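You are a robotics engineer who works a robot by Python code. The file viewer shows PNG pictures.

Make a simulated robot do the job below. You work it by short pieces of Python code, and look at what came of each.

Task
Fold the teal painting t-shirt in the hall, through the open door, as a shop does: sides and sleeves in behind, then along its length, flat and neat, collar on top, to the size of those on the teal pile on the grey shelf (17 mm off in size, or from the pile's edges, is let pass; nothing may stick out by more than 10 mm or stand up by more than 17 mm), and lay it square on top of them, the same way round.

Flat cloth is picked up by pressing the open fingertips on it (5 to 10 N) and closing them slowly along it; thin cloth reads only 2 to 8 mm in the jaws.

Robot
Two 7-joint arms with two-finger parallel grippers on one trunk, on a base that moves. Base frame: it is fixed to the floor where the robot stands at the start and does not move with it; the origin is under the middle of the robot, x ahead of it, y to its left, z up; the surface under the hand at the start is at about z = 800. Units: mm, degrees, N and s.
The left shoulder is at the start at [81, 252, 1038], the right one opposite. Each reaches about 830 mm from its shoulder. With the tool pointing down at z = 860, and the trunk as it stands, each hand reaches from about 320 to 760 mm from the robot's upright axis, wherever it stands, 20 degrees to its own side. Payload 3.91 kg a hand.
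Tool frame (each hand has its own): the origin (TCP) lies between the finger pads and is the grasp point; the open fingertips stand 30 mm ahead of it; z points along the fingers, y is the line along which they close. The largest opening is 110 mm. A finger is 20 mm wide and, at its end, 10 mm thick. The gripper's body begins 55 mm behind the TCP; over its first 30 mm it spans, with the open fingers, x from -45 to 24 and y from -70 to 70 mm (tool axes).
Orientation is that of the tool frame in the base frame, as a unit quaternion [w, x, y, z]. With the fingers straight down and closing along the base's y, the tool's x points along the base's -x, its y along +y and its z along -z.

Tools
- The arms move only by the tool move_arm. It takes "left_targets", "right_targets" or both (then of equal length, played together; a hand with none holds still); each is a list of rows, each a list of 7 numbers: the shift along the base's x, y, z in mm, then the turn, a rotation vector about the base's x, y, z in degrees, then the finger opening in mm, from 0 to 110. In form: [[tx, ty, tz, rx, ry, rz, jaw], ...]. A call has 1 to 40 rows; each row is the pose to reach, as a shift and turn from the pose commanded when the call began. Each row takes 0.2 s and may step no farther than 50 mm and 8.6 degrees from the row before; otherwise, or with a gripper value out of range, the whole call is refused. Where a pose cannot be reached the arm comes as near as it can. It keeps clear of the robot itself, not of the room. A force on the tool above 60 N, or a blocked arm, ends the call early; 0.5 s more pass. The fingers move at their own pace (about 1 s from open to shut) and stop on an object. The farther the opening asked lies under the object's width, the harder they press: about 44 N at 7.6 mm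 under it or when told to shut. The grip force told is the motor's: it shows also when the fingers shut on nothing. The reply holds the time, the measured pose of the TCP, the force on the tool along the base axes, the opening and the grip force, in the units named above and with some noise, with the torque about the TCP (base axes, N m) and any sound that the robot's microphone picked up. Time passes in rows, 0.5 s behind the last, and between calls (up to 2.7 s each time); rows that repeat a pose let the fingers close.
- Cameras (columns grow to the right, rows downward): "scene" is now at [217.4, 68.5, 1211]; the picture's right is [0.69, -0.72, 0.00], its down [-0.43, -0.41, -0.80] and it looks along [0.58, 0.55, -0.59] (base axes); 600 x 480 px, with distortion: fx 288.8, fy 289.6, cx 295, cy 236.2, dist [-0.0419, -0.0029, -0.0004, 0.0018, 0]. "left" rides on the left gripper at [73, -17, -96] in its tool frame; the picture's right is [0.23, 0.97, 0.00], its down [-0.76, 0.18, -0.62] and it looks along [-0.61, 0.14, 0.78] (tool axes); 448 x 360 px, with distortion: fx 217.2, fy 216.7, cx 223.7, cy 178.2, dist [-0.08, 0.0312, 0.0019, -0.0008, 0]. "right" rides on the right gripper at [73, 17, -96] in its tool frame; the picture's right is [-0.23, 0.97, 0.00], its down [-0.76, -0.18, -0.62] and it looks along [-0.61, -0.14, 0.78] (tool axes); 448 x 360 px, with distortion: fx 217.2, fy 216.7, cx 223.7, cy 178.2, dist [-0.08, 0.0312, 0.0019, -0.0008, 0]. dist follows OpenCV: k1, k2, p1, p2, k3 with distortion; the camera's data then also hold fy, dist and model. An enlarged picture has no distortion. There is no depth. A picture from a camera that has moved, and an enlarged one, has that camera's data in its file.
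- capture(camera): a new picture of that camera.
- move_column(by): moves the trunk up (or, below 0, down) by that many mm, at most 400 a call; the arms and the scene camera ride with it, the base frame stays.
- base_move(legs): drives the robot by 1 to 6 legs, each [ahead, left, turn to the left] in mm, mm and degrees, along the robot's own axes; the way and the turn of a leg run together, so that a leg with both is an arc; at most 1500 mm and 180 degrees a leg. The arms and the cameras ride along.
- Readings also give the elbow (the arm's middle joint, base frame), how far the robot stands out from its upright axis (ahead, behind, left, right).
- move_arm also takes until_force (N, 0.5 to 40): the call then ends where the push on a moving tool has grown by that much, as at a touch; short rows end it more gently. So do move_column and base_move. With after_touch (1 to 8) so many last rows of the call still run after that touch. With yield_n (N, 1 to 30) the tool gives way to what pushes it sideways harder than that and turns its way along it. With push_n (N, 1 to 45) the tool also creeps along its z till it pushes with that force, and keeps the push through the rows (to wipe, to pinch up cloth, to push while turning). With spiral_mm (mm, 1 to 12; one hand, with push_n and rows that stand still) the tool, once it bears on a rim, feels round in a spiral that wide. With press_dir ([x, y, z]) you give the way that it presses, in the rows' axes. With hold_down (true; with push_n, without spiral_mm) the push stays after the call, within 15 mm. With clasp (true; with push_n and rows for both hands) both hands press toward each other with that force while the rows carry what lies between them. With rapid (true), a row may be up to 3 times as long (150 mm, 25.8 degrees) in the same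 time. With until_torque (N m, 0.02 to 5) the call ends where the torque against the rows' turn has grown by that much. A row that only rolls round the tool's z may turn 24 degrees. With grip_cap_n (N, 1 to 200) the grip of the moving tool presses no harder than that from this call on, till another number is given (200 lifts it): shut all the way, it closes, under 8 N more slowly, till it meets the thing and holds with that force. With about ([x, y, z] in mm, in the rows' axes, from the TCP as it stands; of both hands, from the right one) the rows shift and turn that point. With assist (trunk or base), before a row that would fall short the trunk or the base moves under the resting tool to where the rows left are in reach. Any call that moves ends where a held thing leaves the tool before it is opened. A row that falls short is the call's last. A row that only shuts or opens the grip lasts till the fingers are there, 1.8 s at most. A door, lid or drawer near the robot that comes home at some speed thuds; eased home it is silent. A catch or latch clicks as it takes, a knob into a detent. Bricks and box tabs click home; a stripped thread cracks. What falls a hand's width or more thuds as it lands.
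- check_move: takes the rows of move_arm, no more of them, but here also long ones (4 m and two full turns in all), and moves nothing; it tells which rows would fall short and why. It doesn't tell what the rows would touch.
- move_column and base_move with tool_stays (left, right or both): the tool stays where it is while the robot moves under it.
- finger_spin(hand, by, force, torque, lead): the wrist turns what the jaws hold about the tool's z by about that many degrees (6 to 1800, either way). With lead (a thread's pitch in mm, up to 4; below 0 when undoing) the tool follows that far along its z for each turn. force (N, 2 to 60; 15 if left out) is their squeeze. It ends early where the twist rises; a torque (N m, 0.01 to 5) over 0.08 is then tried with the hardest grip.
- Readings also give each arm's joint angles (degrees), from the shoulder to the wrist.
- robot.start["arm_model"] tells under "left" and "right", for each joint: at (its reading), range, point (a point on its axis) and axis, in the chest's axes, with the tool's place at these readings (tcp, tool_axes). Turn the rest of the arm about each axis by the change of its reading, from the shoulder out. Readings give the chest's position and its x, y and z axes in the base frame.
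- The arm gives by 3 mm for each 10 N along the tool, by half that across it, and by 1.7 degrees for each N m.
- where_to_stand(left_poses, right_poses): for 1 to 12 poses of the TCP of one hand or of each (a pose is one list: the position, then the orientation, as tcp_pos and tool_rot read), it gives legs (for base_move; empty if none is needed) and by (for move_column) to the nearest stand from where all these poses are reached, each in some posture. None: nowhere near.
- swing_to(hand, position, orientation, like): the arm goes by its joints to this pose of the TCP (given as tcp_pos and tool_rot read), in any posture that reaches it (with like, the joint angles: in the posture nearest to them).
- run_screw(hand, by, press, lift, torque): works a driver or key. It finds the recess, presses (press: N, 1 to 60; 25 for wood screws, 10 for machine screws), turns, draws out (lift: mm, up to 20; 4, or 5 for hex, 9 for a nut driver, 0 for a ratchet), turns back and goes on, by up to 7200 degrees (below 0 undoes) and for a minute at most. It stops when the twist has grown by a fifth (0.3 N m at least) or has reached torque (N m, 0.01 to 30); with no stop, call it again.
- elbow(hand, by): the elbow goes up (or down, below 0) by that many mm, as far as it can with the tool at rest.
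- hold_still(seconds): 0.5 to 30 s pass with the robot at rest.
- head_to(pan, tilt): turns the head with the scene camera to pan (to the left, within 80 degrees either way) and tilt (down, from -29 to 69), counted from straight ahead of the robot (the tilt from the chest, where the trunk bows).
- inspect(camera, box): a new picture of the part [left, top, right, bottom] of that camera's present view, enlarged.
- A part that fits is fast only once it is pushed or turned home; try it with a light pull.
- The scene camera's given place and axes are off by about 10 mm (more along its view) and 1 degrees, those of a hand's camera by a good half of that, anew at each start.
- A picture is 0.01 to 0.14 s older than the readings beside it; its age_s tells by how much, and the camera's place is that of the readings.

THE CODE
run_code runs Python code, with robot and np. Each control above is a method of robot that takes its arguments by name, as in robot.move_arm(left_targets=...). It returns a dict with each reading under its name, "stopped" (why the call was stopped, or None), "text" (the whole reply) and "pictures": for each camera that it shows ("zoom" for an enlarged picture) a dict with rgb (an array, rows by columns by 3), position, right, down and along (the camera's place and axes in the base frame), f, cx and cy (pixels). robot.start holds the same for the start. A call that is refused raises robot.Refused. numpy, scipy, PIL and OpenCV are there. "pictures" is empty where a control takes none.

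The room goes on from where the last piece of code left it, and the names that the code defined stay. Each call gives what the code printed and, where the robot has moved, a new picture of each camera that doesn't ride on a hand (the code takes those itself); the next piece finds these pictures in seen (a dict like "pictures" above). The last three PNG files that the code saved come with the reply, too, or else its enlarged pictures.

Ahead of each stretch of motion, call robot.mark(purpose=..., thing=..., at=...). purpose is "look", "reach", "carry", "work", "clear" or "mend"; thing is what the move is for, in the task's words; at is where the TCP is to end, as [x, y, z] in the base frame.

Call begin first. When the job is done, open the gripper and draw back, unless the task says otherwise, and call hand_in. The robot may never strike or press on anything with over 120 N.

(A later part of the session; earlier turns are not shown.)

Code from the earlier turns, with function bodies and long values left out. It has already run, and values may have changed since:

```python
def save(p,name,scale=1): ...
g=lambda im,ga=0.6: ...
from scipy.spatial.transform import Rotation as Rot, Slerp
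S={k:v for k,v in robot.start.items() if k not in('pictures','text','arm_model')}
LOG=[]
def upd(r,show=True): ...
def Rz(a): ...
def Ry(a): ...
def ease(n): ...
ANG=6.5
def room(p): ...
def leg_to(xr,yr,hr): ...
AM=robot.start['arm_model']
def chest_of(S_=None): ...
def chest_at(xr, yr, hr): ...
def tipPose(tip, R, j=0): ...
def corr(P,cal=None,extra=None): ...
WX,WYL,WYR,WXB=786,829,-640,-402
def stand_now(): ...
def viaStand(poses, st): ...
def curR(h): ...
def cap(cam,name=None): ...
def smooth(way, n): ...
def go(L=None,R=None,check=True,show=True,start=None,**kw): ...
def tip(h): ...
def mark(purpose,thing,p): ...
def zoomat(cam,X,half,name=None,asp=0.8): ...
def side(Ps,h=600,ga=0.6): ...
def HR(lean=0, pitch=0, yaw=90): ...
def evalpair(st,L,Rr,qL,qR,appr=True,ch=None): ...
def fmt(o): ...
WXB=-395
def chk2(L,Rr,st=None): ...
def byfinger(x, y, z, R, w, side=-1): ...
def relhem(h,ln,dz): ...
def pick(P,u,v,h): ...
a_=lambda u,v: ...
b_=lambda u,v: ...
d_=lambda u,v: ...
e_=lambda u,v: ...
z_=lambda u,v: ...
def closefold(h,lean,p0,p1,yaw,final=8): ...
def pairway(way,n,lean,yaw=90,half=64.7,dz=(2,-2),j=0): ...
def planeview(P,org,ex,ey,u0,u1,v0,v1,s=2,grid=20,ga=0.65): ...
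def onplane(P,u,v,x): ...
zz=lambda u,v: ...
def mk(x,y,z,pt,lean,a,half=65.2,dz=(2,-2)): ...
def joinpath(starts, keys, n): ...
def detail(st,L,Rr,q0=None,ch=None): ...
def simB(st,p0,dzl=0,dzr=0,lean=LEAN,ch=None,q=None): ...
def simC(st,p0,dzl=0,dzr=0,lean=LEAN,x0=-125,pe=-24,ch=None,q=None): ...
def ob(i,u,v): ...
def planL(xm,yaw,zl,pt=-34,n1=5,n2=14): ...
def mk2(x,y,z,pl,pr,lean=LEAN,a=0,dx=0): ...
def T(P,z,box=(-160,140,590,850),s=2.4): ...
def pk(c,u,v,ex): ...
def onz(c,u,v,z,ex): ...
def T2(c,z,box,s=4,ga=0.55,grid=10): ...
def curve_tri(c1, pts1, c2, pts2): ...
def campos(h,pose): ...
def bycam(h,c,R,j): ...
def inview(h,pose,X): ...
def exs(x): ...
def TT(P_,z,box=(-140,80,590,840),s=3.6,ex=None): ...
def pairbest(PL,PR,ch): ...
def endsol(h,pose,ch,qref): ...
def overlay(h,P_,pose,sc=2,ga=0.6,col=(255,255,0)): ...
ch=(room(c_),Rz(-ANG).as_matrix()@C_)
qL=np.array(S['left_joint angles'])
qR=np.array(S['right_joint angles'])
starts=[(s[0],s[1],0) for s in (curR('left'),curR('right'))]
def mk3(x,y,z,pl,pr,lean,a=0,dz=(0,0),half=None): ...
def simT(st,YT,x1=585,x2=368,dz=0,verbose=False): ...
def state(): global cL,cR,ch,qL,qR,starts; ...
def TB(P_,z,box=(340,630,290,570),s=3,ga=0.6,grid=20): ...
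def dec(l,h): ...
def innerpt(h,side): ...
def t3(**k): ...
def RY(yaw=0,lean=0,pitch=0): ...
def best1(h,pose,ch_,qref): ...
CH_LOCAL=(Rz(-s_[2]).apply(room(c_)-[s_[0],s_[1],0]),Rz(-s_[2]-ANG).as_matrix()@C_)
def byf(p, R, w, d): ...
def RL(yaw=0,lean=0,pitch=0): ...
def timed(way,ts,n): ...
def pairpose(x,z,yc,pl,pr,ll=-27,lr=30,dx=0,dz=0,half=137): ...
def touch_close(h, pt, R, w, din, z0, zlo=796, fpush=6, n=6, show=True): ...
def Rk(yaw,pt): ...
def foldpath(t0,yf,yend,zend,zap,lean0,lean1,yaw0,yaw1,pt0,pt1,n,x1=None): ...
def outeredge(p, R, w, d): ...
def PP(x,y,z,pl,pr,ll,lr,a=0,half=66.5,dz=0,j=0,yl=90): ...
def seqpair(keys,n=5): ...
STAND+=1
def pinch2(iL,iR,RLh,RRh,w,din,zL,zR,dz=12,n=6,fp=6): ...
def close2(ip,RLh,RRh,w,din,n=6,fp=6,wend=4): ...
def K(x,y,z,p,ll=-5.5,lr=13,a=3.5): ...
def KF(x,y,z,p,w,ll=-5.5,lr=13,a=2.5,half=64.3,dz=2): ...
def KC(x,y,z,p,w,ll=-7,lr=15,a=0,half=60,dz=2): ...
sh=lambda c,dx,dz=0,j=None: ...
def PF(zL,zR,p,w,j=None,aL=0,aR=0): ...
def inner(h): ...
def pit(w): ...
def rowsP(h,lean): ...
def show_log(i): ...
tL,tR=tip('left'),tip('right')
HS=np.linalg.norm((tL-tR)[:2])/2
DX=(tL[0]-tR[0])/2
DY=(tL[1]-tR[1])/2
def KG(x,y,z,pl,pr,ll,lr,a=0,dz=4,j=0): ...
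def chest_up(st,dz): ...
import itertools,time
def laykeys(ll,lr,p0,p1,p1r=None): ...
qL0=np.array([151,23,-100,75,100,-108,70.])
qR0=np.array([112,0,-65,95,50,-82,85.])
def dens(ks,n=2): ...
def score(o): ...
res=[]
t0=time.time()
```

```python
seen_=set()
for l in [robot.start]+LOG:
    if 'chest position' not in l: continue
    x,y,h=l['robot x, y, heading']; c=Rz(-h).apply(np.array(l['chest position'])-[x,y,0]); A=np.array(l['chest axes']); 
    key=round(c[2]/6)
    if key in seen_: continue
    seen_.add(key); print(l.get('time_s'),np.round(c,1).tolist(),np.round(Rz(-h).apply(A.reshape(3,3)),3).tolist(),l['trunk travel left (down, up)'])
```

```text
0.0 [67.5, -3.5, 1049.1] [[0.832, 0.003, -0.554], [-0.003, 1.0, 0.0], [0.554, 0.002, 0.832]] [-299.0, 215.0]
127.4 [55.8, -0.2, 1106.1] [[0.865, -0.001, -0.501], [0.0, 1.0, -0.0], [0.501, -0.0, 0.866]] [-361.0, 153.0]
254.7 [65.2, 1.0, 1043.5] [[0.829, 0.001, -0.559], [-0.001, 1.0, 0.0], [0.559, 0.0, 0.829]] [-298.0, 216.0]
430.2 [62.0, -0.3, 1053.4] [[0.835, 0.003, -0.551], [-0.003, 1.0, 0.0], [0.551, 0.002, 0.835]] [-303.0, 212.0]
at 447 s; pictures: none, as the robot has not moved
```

```python
def chest_up(st,dz):
    R=Rz(st[2]).as_matrix(); return R@np.array([64.5-0.16*dz,0,1050+dz])+[st[0],st[1],0], R@Ry(33.5-0.062*dz).as_matrix()
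print(np.round(chest_up((0,0,0),0)[1],3).tolist(),np.round(CH_LOCAL[1],3).tolist())
res=[]; t0=time.time()
for x,y in[(30,110),(0,110),(28,85),(5,85),(25,60),(0,60),(35,140)]:
  for hd in(74,78,82):
    for dz in(70,100,130):
      for p0,p1 in((0,-8),(0,0),(5,5)):
        ks=laykeys(17,35,p0,p1); st=(x,y,hd)
        o=evalpair(None,[k[0] for k in ks],[k[1] for k in ks],qL0,qR0,True,chest_up(st,dz))
        sc=min(o['left']['wall']-15,o['pair']+4,2*(o['left']['jm']-3),2*(o['right']['jm']-3))-3*max(0,o['left']['err']+o['right']['err']-2)
        res.append((sc,st,dz,p0,p1,fmt(o)))
print(time.time()-t0)
for pp in((0,-8),(0,0),(5,5)):
    for r_ in sorted([r_ for r_ in res if r_[3:5]==pp],key=lambda a:-a[0])[:7]: print(np.round(r_[0]),*r_[1:])
```

```text
[[0.834, 0.0, 0.552], [0.0, 1.0, 0.0], [-0.552, 0.0, 0.834]] [[0.833, -0.001, 0.554], [0.001, 1.0, 0.0], [-0.554, 0.0, 0.832]]
5.425682067871094
14.0 (30, 110, 78) 70 0 -8 l err 0 jm 24 wall 31 furn 175 body 154 | r err 0 jm 11 wall 179 furn 151 body 127 | pair 10
14.0 (30, 110, 78) 100 0 -8 l err 0 jm 25 wall 34 furn 175 body 154 | r err 0 jm 12 wall 179 furn 164 body 144 | pair 10
14.0 (30, 110, 78) 130 0 -8 l err 0 jm 25 wall 34 furn 175 body 154 | r err 0 jm 12 wall 179 furn 167 body 152 | pair 10
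14.0 (0, 110, 74) 130 0 -8 l err 0 jm 26 wall 32 furn 175 body 157 | r err 0 jm 12 wall 179 furn 167 body 153 | pair 10
14.0 (0, 110, 78) 130 0 -8 l err 0 jm 18 wall 34 furn 175 body 142 | r err 0 jm 17 wall 179 furn 167 body 155 | pair 10
14.0 (35, 140, 78) 130 0 -8 l err 0 jm 29 wall 30 furn 175 body 164 | r err 0 jm 12 wall 179 furn 164 body 136 | pair 10
14.0 (35, 140, 82) 100 0 -8 l err 0 jm 22 wall 30 furn 175 body 149 | r err 0 jm 12 wall 179 furn 151 body 123 | pair 10
9.0 (30, 110, 82) 130 0 0 l err 0 jm 16 wall 24 furn 177 body 139 | r err 0 jm 12 wall 179 furn 169 body 152 | pair 10
6.0 (28, 85, 78) 130 0 0 l err 0 jm 19 wall 31 furn 177 body 145 | r err 0 jm 6 wall 179 furn 169 body 148 | pair 5
3.0 (5, 85, 74) 130 0 0 l err 0 jm 23 wall 18 furn 177 body 152 | r err 0 jm 5 wall 179 furn 169 body 146 | pair 10
3.0 (28, 85, 78) 100 0 0 l err 0 jm 19 wall 24 furn 177 body 144 | r err 0 jm 6 wall 179 furn 169 body 143 | pair -1
3.0 (30, 110, 82) 100 0 0 l err 0 jm 16 wall 18 furn 177 body 138 | r err 0 jm 12 wall 179 furn 165 body 146 | pair 4
1.0 (30, 110, 78) 130 0 0 l err 0 jm 25 wall 16 furn 177 body 154 | r err 0 jm 7 wall 179 furn 169 body 150 | pair 10
-2.0 (30, 110, 82) 70 0 0 l err 0 jm 15 wall 13 furn 177 body 138 | r err 0 jm 12 wall 179 furn 158 body 127 | pair -3
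1.0 (28, 85, 82) 130 5 5 l err 0 jm 13 wall 24 furn 177 body 136 | r err 0 jm 8 wall 179 furn 168 body 151 | pair -3
-0.0 (28, 85, 78) 130 5 5 l err 0 jm 24 wall 15 furn 177 body 154 | r err 0 jm 3 wall 179 furn 168 body 140 | pair 11
-3.0 (28, 85, 82) 100 5 5 l err 0 jm 13 wall 18 furn 177 body 134 | r err 0 jm 9 wall 179 furn 168 body 147 | pair -7
-4.0 (0, 60, 74) 130 5 5 l err 0 jm 20 wall 17 furn 177 body 146 | r err 2 jm 1 wall 179 furn 169 body 136 | pair 1
-5.0 (0, 60, 74) 100 5 5 l err 0 jm 20 wall 10 furn 177 body 145 | r err 0 jm 1 wall 179 furn 168 body 129 | pair -4
-5.0 (5, 85, 78) 130 5 5 l err 0 jm 18 wall 10 furn 177 body 143 | r err 0 jm 7 wall 179 furn 168 body 150 | pair 10
-7.0 (28, 85, 78) 100 5 5 l err 0 jm 24 wall 8 furn 177 body 152 | r err 0 jm 3 wall 179 furn 168 body 135 | pair 11
at 447 s; pictures: none, as the robot has not moved
```

```python
state(); s0=stand_now(); ST=(26,105,80); print(s0)
k1=KG(497,440,892,-15,-15,-3,12); k2=KG(440,440,945,-7,-7,0,16)
L1=smooth([starts[0],k1[0],k2[0]],8); R1=smooth([starts[1],k1[1],k2[1]],8)
o=evalpair(None,L1,R1,qL,qR,False,ch); print('lift',fmt(o))
q=(o['left']['q'],o['right']['q'])
for dz in(40,80,130):
    up=lambda p:(p[0]+[0,0,dz-3],p[1],0)
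    o=evalpair(None,[up(k2[0])],[up(k2[1])],*q,False,chest_up(s0,dz)); q=(o['left']['q'],o['right']['q']); print('col',dz,fmt(o))
k2u=(up(k2[0]),up(k2[1]))
kT=KG(140,690,1075,0,0,17,35)
k3=(viaStand([kT[0]],ST)[0],viaStand([kT[1]],ST)[0]); print(np.round(k3[0][0]),np.round(k3[1][0]))
def rigid_path(kA,kB,n,cA,cB,aA,aB,pA,pB,lA,lB):
    L_=[];R_=[]
    for t in ease(n):
        c=np.array(cA)*(1-t)+np.array(cB)*t; p=pA*(1-t)+pB*t; l=np.array(lA)*(1-t)+np.array(lB)*t
        k=KG(*c,p,p,l[0],l[1],aA*(1-t)+aB*t); L_.append(k[0]); R_.append(k[1])
    return L_,R_
aB=s0[2]-ST[2]; cB=Rz(aB).apply(np.array([140,690,0.])-[ST[0],ST[1],0])+[s0[0],s0[1],1075]; print(cB,aB)
L2,R2=rigid_path(None,None,16,(440,440,1072),cB,0,aB,-7,0,(0,16),(17,35))
o=evalpair(None,L2,R2,*q,False,chest_up(s0,130)); q=(o['left']['q'],o['right']['q']); print('turn packet',fmt(o),np.round(q[0]),np.round(q[1]))
for t in np.linspace(0,1,8):
    st=tuple(np.array(s0)*(1-t)+np.array(ST)*t); a=st[2]-ST[2]; c=Rz(a).apply(np.array([140,690,0.])-[ST[0],ST[1],0])+[st[0],st[1],1075]
    k=KG(*c,0,0,17,35,a); o=evalpair(None,[k[0]],[k[1]],*q,False,chest_up(st,130)); print('base',np.round(st),np.round(c),fmt(o))
ks=laykeys(17,35,0,-4); L3,R3=seqpair([kT]+ks,3)
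o=evalpair(None,L3,R3,*q,False,chest_up(ST,130)); print('lay',fmt(o),np.round(o['left']['q']),np.round(o['right']['q']))
```

```text
(np.float64(-0.045228718384642264), np.float64(114.44076176941078), 17.9)
lift l err 0 jm 4 wall 115 furn 160 body 195 | r err 0 jm 18 wall 134 furn 146 body 145 | pair 13
col 40 l err 0 jm 5 wall 117 furn 207 body 238 | r err 0 jm 26 wall 243 furn 228 body 158 | pair 15
col 80 l err 0 jm 5 wall 121 furn 247 body 239 | r err 0 jm 26 wall 246 furn 269 body 157 | pair 15
col 130 l err 0 jm 6 wall 127 furn 299 body 240 | r err 0 jm 26 wall 251 furn 321 body 157 | pair 15
[ 622.  318. 1108.] [ 496.  244. 1100.]
[ 570.3  287.4 1075. ] -62.1
turn packet l err 0 jm 6 wall 124 furn 300 body 148 | r err 0 jm 27 wall 249 furn 321 body 143 | pair 10 [127.  -2. -87.  49.  82. -91.  60.] [130.  23. -91. 112.  70. -83.  81.]
base [ -0. 114.  18.] [ 570.  287. 1075.] l err 0 jm 21 wall 124 furn 350 body 148 | r err 0 jm 32 wall 253 furn 336 body 143 | pair 10
base [  4. 113.  27.] [ 541.  372. 1075.] l err 0 jm 21 wall 153 furn 340 body 148 | r err 0 jm 32 wall 221 furn 336 body 143 | pair 10
base [  7. 112.  36.] [ 498.  450. 1075.] l err 0 jm 21 wall 196 furn 333 body 148 | r err 0 jm 32 wall 200 furn 336 body 143 | pair 10
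base [ 11. 110.  45.] [ 444.  521. 1075.] l err 0 jm 21 wall 212 furn 318 body 148 | r err 0 jm 32 wall 191 furn 336 body 143 | pair 10
base [ 15. 109.  53.] [ 379.  581. 1075.] l err 0 jm 21 wall 154 furn 314 body 148 | r err 0 jm 32 wall 194 furn 336 body 143 | pair 10
base [ 19. 108.  62.] [ 305.  630. 1075.] l err 0 jm 21 wall 108 furn 313 body 148 | r err 0 jm 32 wall 210 furn 336 body 143 | pair 10
base [ 22. 106.  71.] [ 225.  667. 1075.] l err 0 jm 21 wall 76 furn 315 body 148 | r err 0 jm 32 wall 226 furn 336 body 143 | pair 10
base [ 26. 105.  80.] [ 140.  690. 1075.] l err 0 jm 21 wall 58 furn 319 body 148 | r err 0 jm 32 wall 203 furn 336 body 143 | pair 10
lay l err 0 jm 19 wall 27 furn 177 body 145 | r err 0 jm 11 wall 179 furn 169 body 143 | pair 8 [111.  30. -96.  77.  71. -76.  61.] [ 110.  -12. -104.   80.   51.  -72.   94.]
at 447 s; pictures: none, as the robot has not moved
```

```python
k1=KG(497,440,892,-13,-13,-3,12); k2=KG(440,440,945,-3,-3,0,16)
L1=smooth([starts[0],k1[0],k2[0]],9); R1=smooth([starts[1],k1[1],k2[1]],9)
mark('carry','teal t-shirt',k2[1][0])
r=go(L=L1,R=R1)
Pl=cap('left'); Pr=cap('right'); Zs=zoomat('scene',[410,440,870],100)
save(side([Pl,Pr],790),'a.png'); save(g(Zs['rgb']),'b.png',1.6)
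```

```text
left err 0.3 wall 107 furn 160 jm 5 q [ 131.   42.  -80.   92.   99. -108.  125.] elbow [ 186.  650. 1085.]
  right err 0.3 wall 134 furn 146 jm 18 q [131.   4. -80.  82.  97. -85.   8.] elbow [ 465.    8. 1094.]
t 449.1 stopped: None
  left [378.3, 555.1, 979.0] [0.019, 0.745, -0.666, -0.018] F [-0.3, -0.3, 0.0] w 5.9 g 18.8 elb [108.1, 666.0, 1099.0] q [134.2, 42.0, -84.5, 92.4, 100.5, -104.9, 124.0]
  right [400.4, 410.3, 973.9] [-0.072, 0.737, -0.661, -0.122] F [-0.8, -1.5, -0.2] w 4.5 g 17.3 elb [461.0, 61.0, 1092.9] q [130.6, 3.9, -80.1, 82.2, 96.9, -85.0, 8.0]
  base [-13.0, 113.7, 24.4] out [610.0, 320.0, 530.0, 320.0] chest [43.4, 138.6, 1056.2] head [21.9, 50.0]
  >> left joints allow a turn about the tool's z of: [290.0, -50.0]
  >> right joints allow a turn about the tool's z of: [190.0, -180.0]
at 449 s; pictures: scene, a.png, b.png
```

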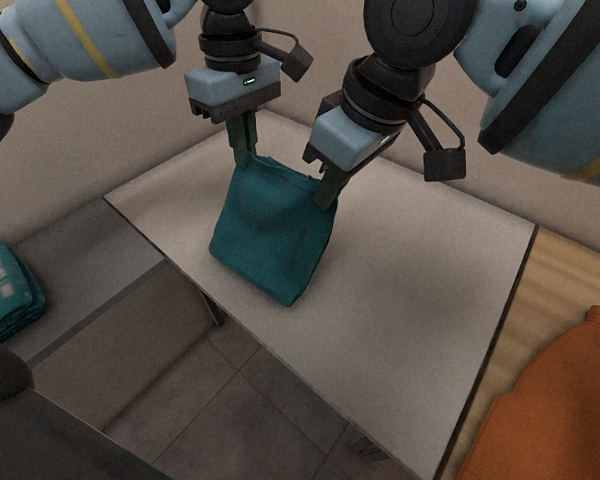

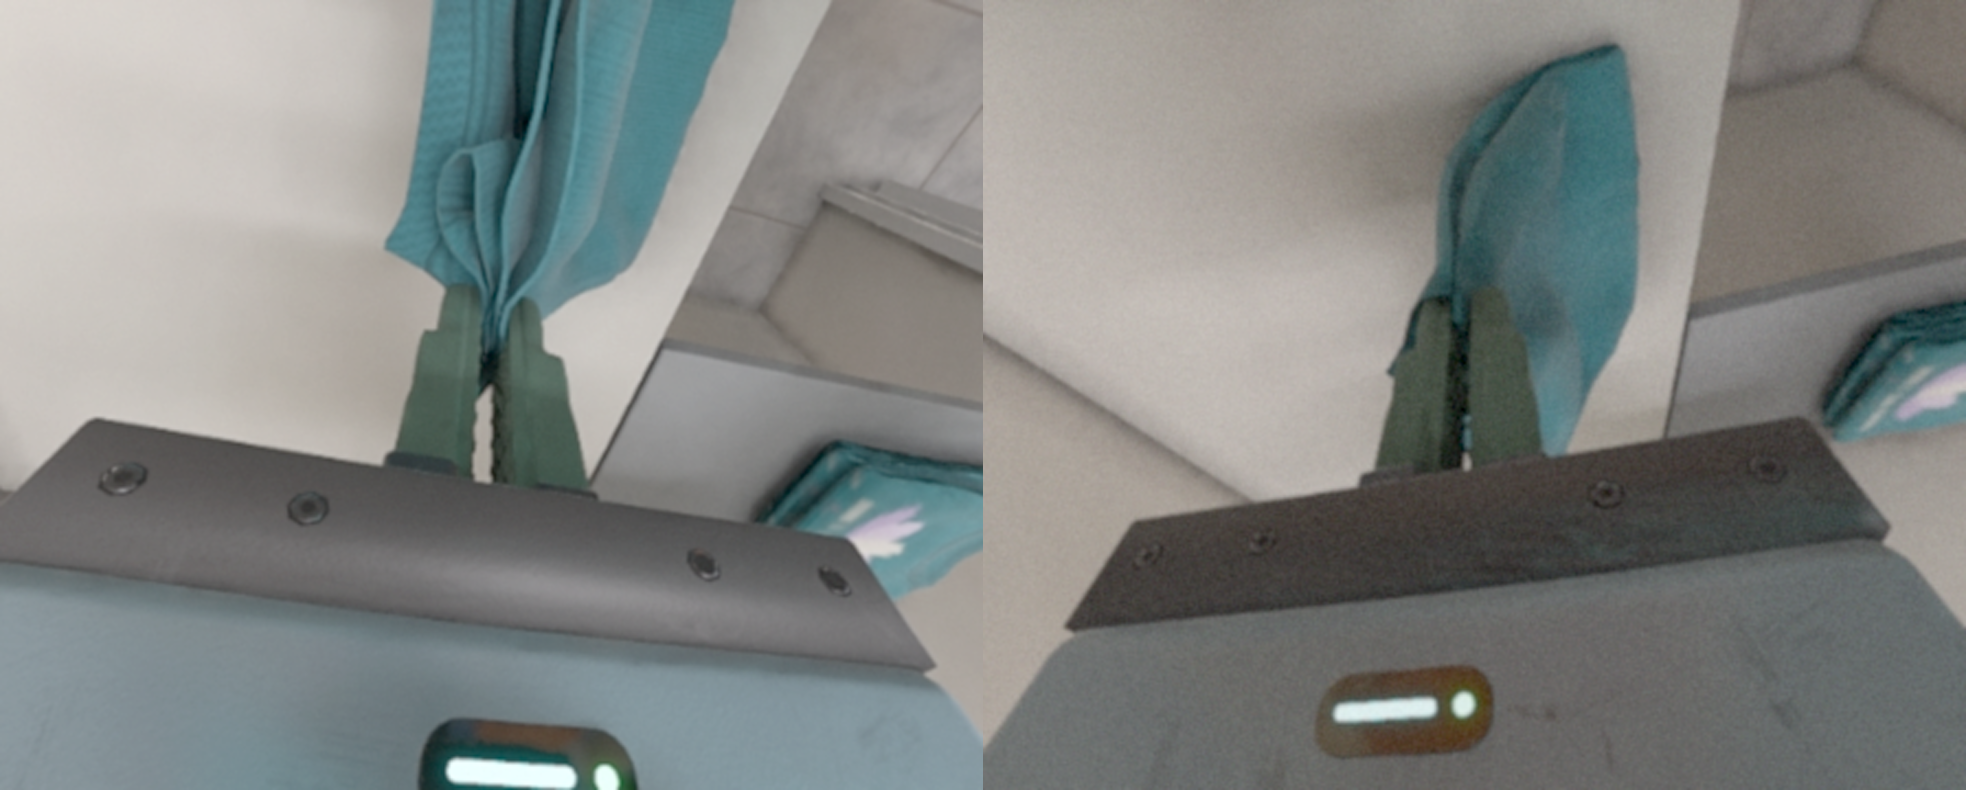

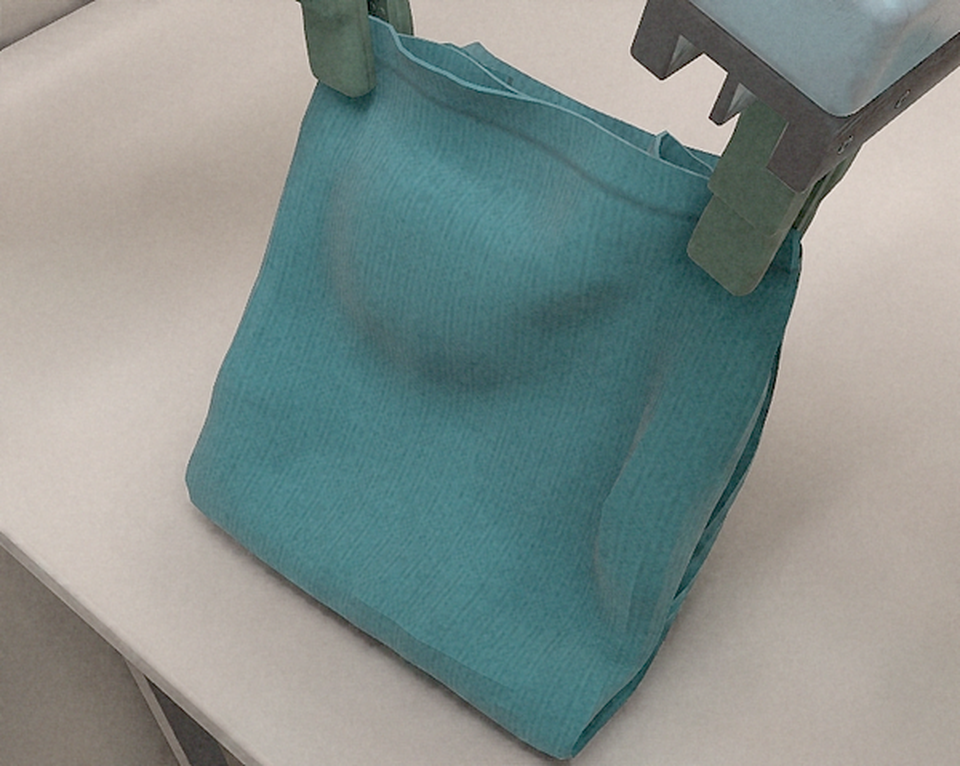

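```python
mark('carry','teal t-shirt',curR('right')[0]+[0,0,130])
r=upd(robot.move_column(by=130))
x,y,h=S['robot x, y, heading']; c_,C_=chest_of()
CH_LOCAL=(Rz(-h).apply(np.array(c_)-[x,y,0]),Rz(-h).as_matrix()@C_); print(np.round(CH_LOCAL[0],1),np.round(CH_LOCAL[1],3).tolist())
print(tip('left'),tip('right'))
Pl=cap('left'); Pr=cap('right'); Zs=zoomat('scene',[440,440,990],130)
save(side([Pl,Pr],790),'a.png'); save(g(Zs['rgb']),'b.png',1.6)
```

```text
t 451.4 stopped: None
  left [379.1, 555.3, 1107.6] [0.02, 0.745, -0.667, -0.017] F [-0.2, -0.4, -0.1] w 5.9 g 18.7 elb [116.0, 642.1, 1180.1] q [111.7, 36.3, -66.3, 85.2, 88.6, -115.3, 120.4]
  right [401.3, 411.4, 1102.7] [-0.071, 0.737, -0.662, -0.12] F [-0.3, -0.8, 0.2] w 4.5 g 17.4 elb [422.2, 83.0, 1151.0] q [106.2, -3.0, -59.6, 75.2, 77.1, -101.6, 1.9]
  base [-12.9, 113.7, 24.4] out [610.0, 280.0, 510.0, 320.0] chest [18.7, 127.7, 1182.1] head [21.9, 50.0]
[  34.6   -0.3 1182.1] [[0.921, -0.003, 0.389], [0.003, 1.0, 0.001], [-0.389, -0.0, 0.921]]
[ 438.   508.8 1077.6] [ 443.7  371.5 1073.9]
at 452 s; pictures: scene, a.png, b.png
```

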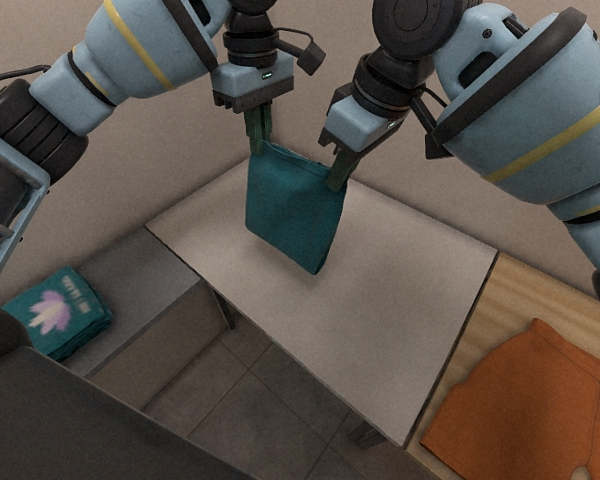

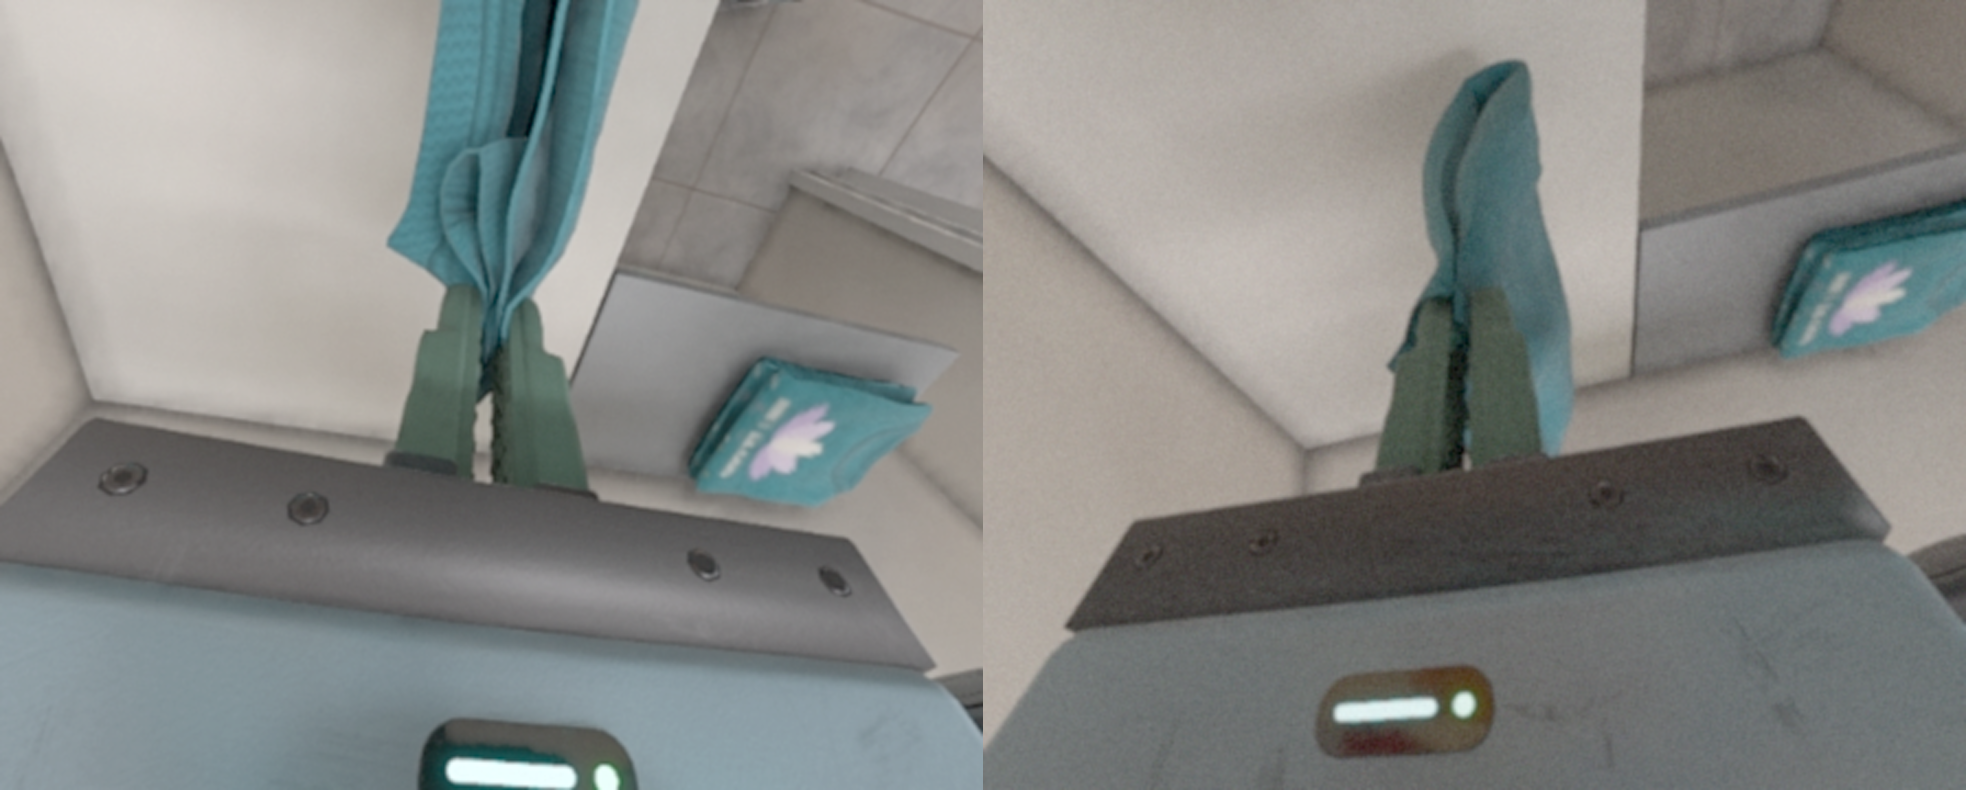

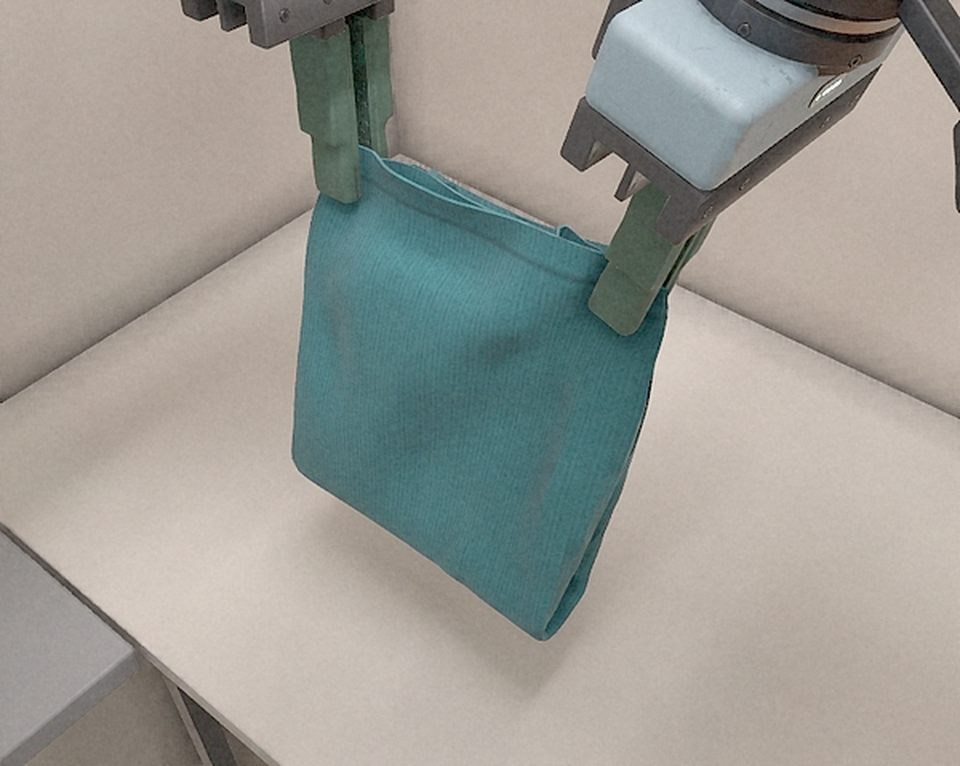

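```python
state(); s0=stand_now()
def plan(ST,ll,lr,p1,verbose=True):
    aB=s0[2]-ST[2]; cB=Rz(aB).apply(np.array([140,690,0.])-[ST[0],ST[1],0])+[s0[0],s0[1],1075]
    c0=(tip('left')+tip('right'))/2-[0,0,2]
    L2,R2=rigid_path(None,None,18,c0,cB,0,aB,-3,0,(0,16),(ll,lr))
    o=evalpair(None,L2,R2,qL,qR,False,ch); q=(o['left']['q'],o['right']['q'])
    if verbose: print('turn packet',fmt(o),np.round(q[0]),np.round(q[1]))
    kT=KG(140,690,1075,0,0,ll,lr)
    L3,R3=seqpair([kT]+laykeys(ll,lr,0,p1),3)
    o=evalpair(ST,L3,R3,*q,False); print(ST,ll,lr,p1,'lay',fmt(o),np.round(o['left']['q']),np.round(o['right']['q']),np.round(o['left']['el']))
    return L2,R2,L3,R3
L2,R2,L3,R3=plan((26,105,80),14,32,-4); print(chk2(L2,R2)); print(WYL,WXB)
for st in[(26,105,80),(28,120,80),(28,120,77),(30,140,80),(30,140,83),(20,130,78)]:
    for p1 in(0,-6): plan(st,14,32,p1,False)
```

```text
turn packet l err 0 jm 1 wall 119 furn 265 body 142 | r err 0 jm 7 wall 259 furn 228 body 155 | pair -1 [121.  -7. -78.  37.  75. -95.  53.] [ 100.   16.  -60.  108.   52. -108.   65.]
(26, 105, 80) 14 32 -4 lay l err 0 jm 11 wall 28 furn 175 body 135 | r err 0 jm 7 wall 178 furn 159 body 155 | pair -13 [102.  27. -85.  71.  67. -82.  54.] [ 87. -12. -79.  76.  32. -85.  74.] [-283.  522. 1120.]
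every row is in reach
829 -395
(26, 105, 80) 14 32 0 lay l err 0 jm 11 wall 28 furn 174 body 135 | r err 0 jm 7 wall 178 furn 168 body 155 | pair -13 [101.  29. -83.  72.  69. -80.  54.] [ 88. -14. -81.  73.  32. -87.  73.] [-295.  519. 1116.]
(26, 105, 80) 14 32 -6 lay l err 0 jm 11 wall 28 furn 175 body 135 | r err 0 jm 7 wall 178 furn 154 body 155 | pair -13 [103.  26. -86.  70.  67. -84.  54.] [ 86. -11. -78.  77.  32. -84.  74.] [-277.  524. 1122.]
(28, 120, 80) 14 32 0 lay l err 0 jm 17 wall 18 furn 174 body 145 | r err 0 jm 5 wall 178 furn 166 body 148 | pair 1 [101.  31. -83.  77.  68. -81.  56.] [ 88. -14. -82.  76.  32. -89.  75.] [-305.  530. 1115.]
(28, 120, 80) 14 32 -6 lay l err 0 jm 17 wall 28 furn 174 body 145 | r err 0 jm 5 wall 178 furn 150 body 148 | pair 1 [103.  28. -86.  75.  66. -84.  57.] [ 86. -11. -79.  80.  31. -86.  76.] [-287.  536. 1121.]
(28, 120, 77) 14 32 0 lay l err 0 jm 17 wall 11 furn 174 body 157 | r err 0 jm 6 wall 178 furn 168 body 150 | pair 10 [100.  36. -82.  81.  68. -81.  58.] [ 88. -17. -82.  73.  32. -87.  73.] [-312.  539. 1115.]
(28, 120, 77) 14 32 -6 lay l err 0 jm 17 wall 28 furn 174 body 157 | r err 0 jm 7 wall 178 furn 155 body 150 | pair 10 [102.  33. -85.  79.  66. -85.  59.] [ 86. -14. -80.  77.  32. -84.  75.] [-294.  545. 1121.]
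(30, 140, 80) 14 32 0 lay l err 0 jm 17 wall 6 furn 174 body 153 | r err 0 jm 3 wall 178 furn 161 body 138 | pair 11 [100.  34. -83.  83.  67. -82.  60.] [ 88. -13. -83.  81.  32. -92.  78.] [-317.  546. 1114.]
(30, 140, 80) 14 32 -6 lay l err 0 jm 17 wall 24 furn 174 body 153 | r err 0 jm 3 wall 178 furn 146 body 138 | pair 11 [102.  30. -86.  81.  66. -86.  61.] [ 85. -10. -81.  85.  31. -88.  79.] [-299.  552. 1120.]
(30, 140, 83) 14 32 0 lay l err 0 jm 15 wall 13 furn 174 body 142 | r err 0 jm 1 wall 178 furn 156 body 136 | pair 6 [101.  29. -83.  79.  68. -81.  58.] [ 87. -10. -82.  84.  31. -94.  79.] [-310.  537. 1114.]
(30, 140, 83) 14 32 -6 lay l err 0 jm 15 wall 28 furn 174 body 142 | r err 0 jm 1 wall 178 furn 142 body 136 | pair 6 [103.  25. -86.  77.  66. -85.  59.] [ 85.  -7. -80.  88.  31. -90.  81.] [-292.  543. 1121.]
(20, 130, 78) 14 32 0 lay l err 0 jm 17 wall 6 furn 174 body 153 | r err 0 jm 5 wall 178 furn 164 body 144 | pair 11 [100.  34. -83.  82.  68. -82.  60.] [ 88. -14. -82.  78.  32. -90.  75.] [-317.  546. 1114.]
(20, 130, 78) 14 32 -6 lay l err 0 jm 17 wall 24 furn 174 body 153 | r err 0 jm 5 wall 178 furn 148 body 144 | pair 11 [102.  31. -86.  80.  66. -86.  61.] [ 86. -11. -80.  82.  31. -86.  76.] [-299.  552. 1120.]
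at 453 s; pictures: scene
```

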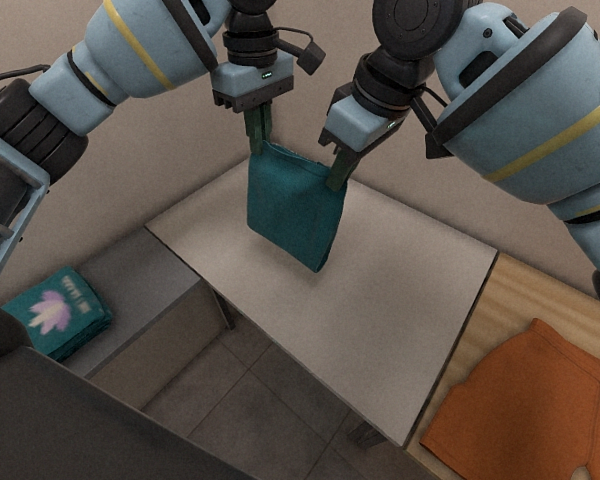

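```python
state(); s0=stand_now(); ST=(27,120,77.5); LL,LR=14,32
aB=s0[2]-ST[2]; cB=Rz(aB).apply(np.array([132,692,0.])-[ST[0],ST[1],0])+[s0[0],s0[1],1075]
c0=(tip('left')+tip('right'))/2-[0,0,2]
L2,R2=rigid_path(None,None,18,c0,cB,0,aB,-3,0,(0,16),(LL,LR))
o=evalpair(None,L2,R2,qL,qR,False,ch); print(fmt(o))
mark('carry','teal t-shirt',KG(132,692,1075,0,0,LL,LR)[1][0])
r=go(L=L2,R=R2)
state(); print(tip('left'),tip('right'))
for t in np.linspace(0,1,6):
    st=tuple(np.array(s0)*(1-t)+np.array(ST)*t); a=st[2]-ST[2]; c=Rz(a).apply(np.array([132,692,0.])-[ST[0],ST[1],0])+[st[0],st[1],1075]
    k=KG(*c,0,0,LL,LR,a); o=evalpair(st,[k[0]],[k[1]],qL,qR,False); print('base',np.round(st),np.round(c),fmt(o))
L3,R3=seqpair([k]+laykeys(LL,LR,0,-5),3); print(fmt(evalpair(ST,L3,R3,qL,qR,False))); print(chk2(L3,R3,ST))
print(leg_to(*ST))
Pl=cap('left'); Pr=cap('right'); save(side([Pl,Pr],790),'a.png')
```

```text
l err 0 jm 1 wall 135 furn 265 body 160 | r err 0 jm 6 wall 261 furn 230 body 150 | pair 11
  left err 0.2 wall 135 furn 265 jm 1 q [119.   3. -78.  53.  75. -98.  61.] elbow [ 291.  460. 1219.]
  right err 0.1 wall 262 furn 230 jm 6 q [ 100.   12.  -61.  108.   52. -109.   66.] elbow [ 452.  -49. 1117.]
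t 457.3 stopped: None
  left [553.8, 411.4, 1110.5] [0.117, -0.314, 0.941, 0.038] F [-0.4, -0.1, 0.1] w 5.6 g 17.2 elb [232.0, 491.0, 1238.0] q [123.1, 3.3, -85.8, 53.2, 83.1, -93.4, 61.6]
  right [441.3, 319.1, 1101.3] [0.264, -0.303, 0.911, 0.087] F [-1.0, -0.8, -1.6] w 4.5 g 16.8 elb [462.9, -14.2, 1160.9] q [108.3, 15.5, -70.1, 108.1, 59.4, -100.8, 71.2]
  base [-12.9, 113.7, 24.4] out [680.0, 280.0, 320.0, 380.0] chest [17.5, 127.2, 1183.7] head [21.9, 50.0]
  >> left joints allow a turn about the tool's z of: [230.0, -110.0]
  >> right joints allow a turn about the tool's z of: [110.0, -250.0]
[ 603.2  349.7 1081.4] [ 488.4  275.1 1075.9]
base [  0. 114.  18.] [ 547.  313. 1075.] l err 0 jm 22 wall 142 furn 344 body 159 | r err 0 jm 14 wall 254 furn 272 body 150 | pair 11
base [  5. 116.  30.] [ 499.  423. 1075.] l err 0 jm 22 wall 190 furn 333 body 159 | r err 0 jm 14 wall 222 furn 272 body 150 | pair 11
base [ 11. 117.  42.] [ 430.  519. 1075.] l err 0 jm 22 wall 207 furn 312 body 159 | r err 0 jm 14 wall 210 furn 272 body 150 | pair 11
base [ 16. 118.  54.] [ 343.  599. 1075.] l err 0 jm 22 wall 131 furn 309 body 159 | r err 0 jm 14 wall 220 furn 272 body 150 | pair 11
base [ 22. 119.  66.] [ 242.  657. 1075.] l err 0 jm 22 wall 78 furn 309 body 159 | r err 0 jm 14 wall 234 furn 272 body 150 | pair 11
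base [ 27. 120.  78.] [ 132.  692. 1075.] l err 0 jm 22 wall 50 furn 313 body 159 | r err 0 jm 14 wall 200 furn 272 body 150 | pair 11
l err 0 jm 22 wall 28 furn 180 body 154 | r err 0 jm 10 wall 178 furn 170 body 150 | pair 11
every row is in reach
[23.291041235806578, -16.93417261537578, 59.6]
at 458 s; pictures: scene, a.png
```

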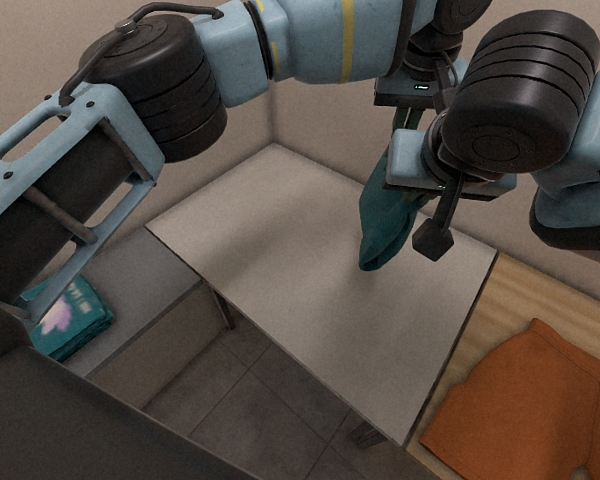

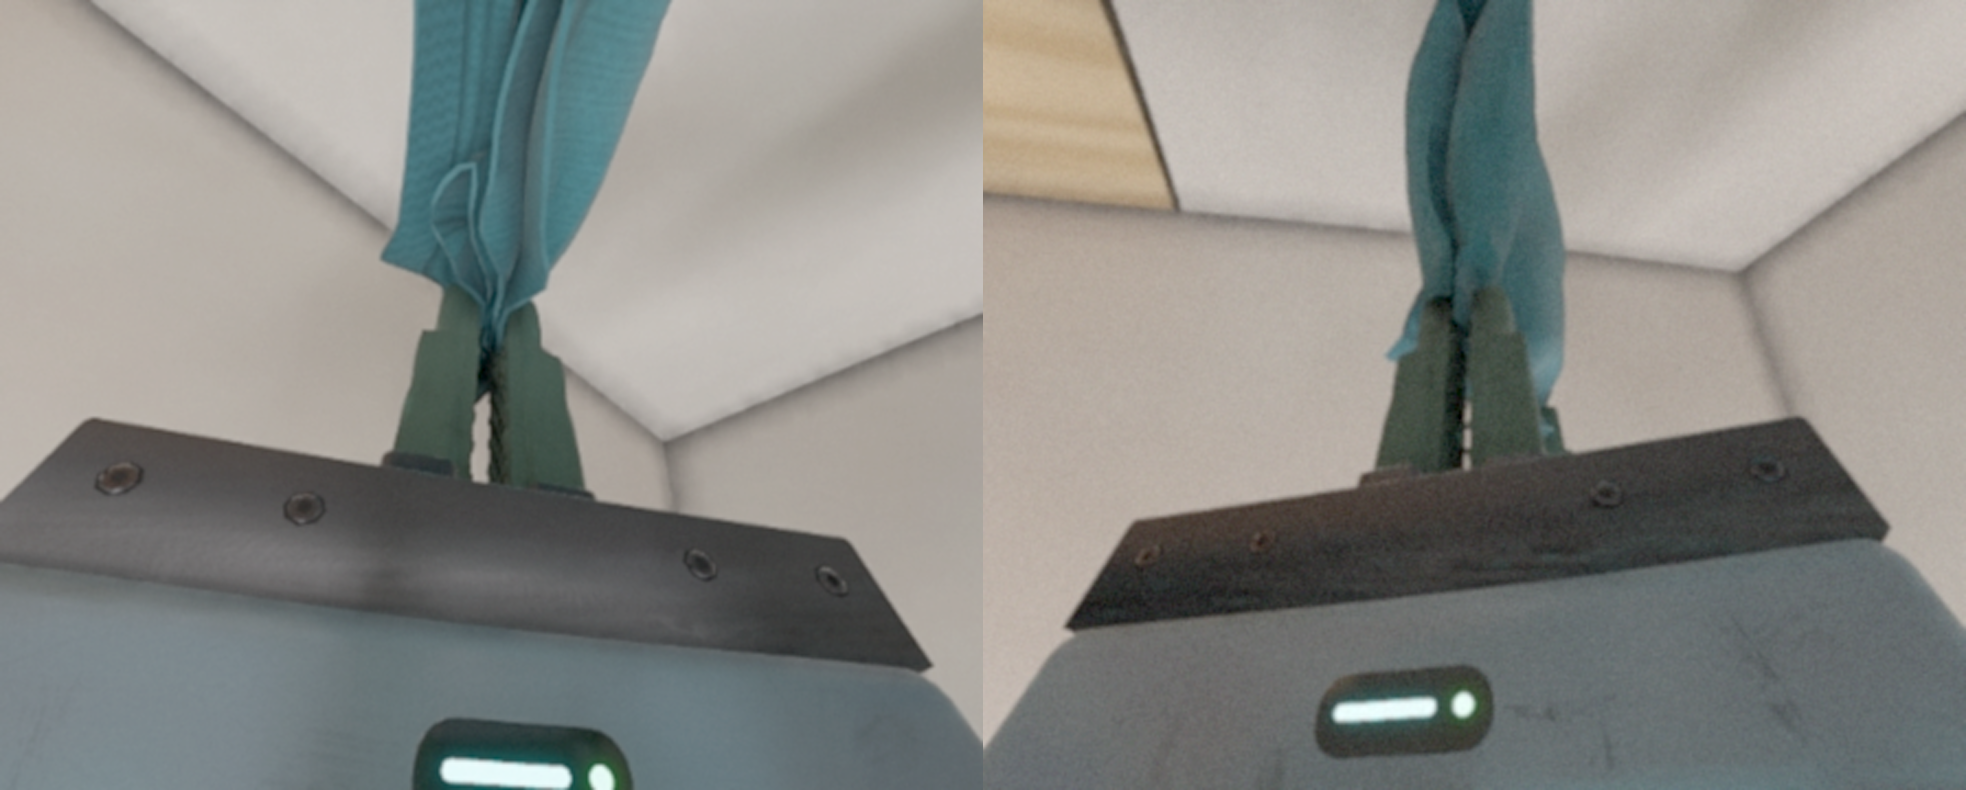

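```python
mark('carry','teal t-shirt',KG(132,692,1075,0,0,LL,LR)[1][0])
r=upd(robot.base_move(legs=[leg_to(*ST)])); STAND+=1
state(); print(stand_now(),tip('left'),tip('right'))
Ps=cap('scene'); Pl=cap('left'); Pr=cap('right'); Zs=zoomat('scene',[20,712,860],110)
save(side([Pl,Pr],790),'a.png'); save(g(Zs['rgb']),'b.png',1.6)
bp_=(-150,170,580,840)
save(np.hstack([TB(Z,855,box=bp_,s=2.5) for Z in(Zs,Pl,Pr)]),'c.png')
for c in(Ps,Pl,Pr): print(np.round(room(corr(c)['position'])))
```

```text
t 460.9 stopped: None
  left [31.7, 763.4, 1110.1] [-0.081, 0.747, -0.653, -0.091] F [-0.1, -0.3, -0.1] w 5.6 g 17.3 elb [-194.8, 521.9, 1237.9] q [123.1, 3.3, -85.8, 53.1, 83.1, -93.4, 61.8]
  right [56.8, 619.7, 1101.1] [-0.184, 0.72, -0.635, -0.209] F [0.2, -1.3, -1.5] w 4.5 g 16.6 elb [357.0, 475.1, 1160.9] q [108.3, 15.5, -70.1, 108.0, 59.3, -100.9, 71.4]
  base [13.7, 121.5, 84.9] out [680.0, 280.0, 320.0, 380.0] chest [15.2, 156.5, 1183.8] head [21.9, 50.0]
(np.float64(27.366124895569914), np.float64(119.16809643608507), 78.4) [ 117.8  762.2 1081. ] [ 126.4  625.3 1075.8]
[  28.  309. 1340.]
[ 132.  665. 1187.]
[ 110.  491. 1147.]
at 461 s; pictures: scene, a.png, b.png, c.png
```

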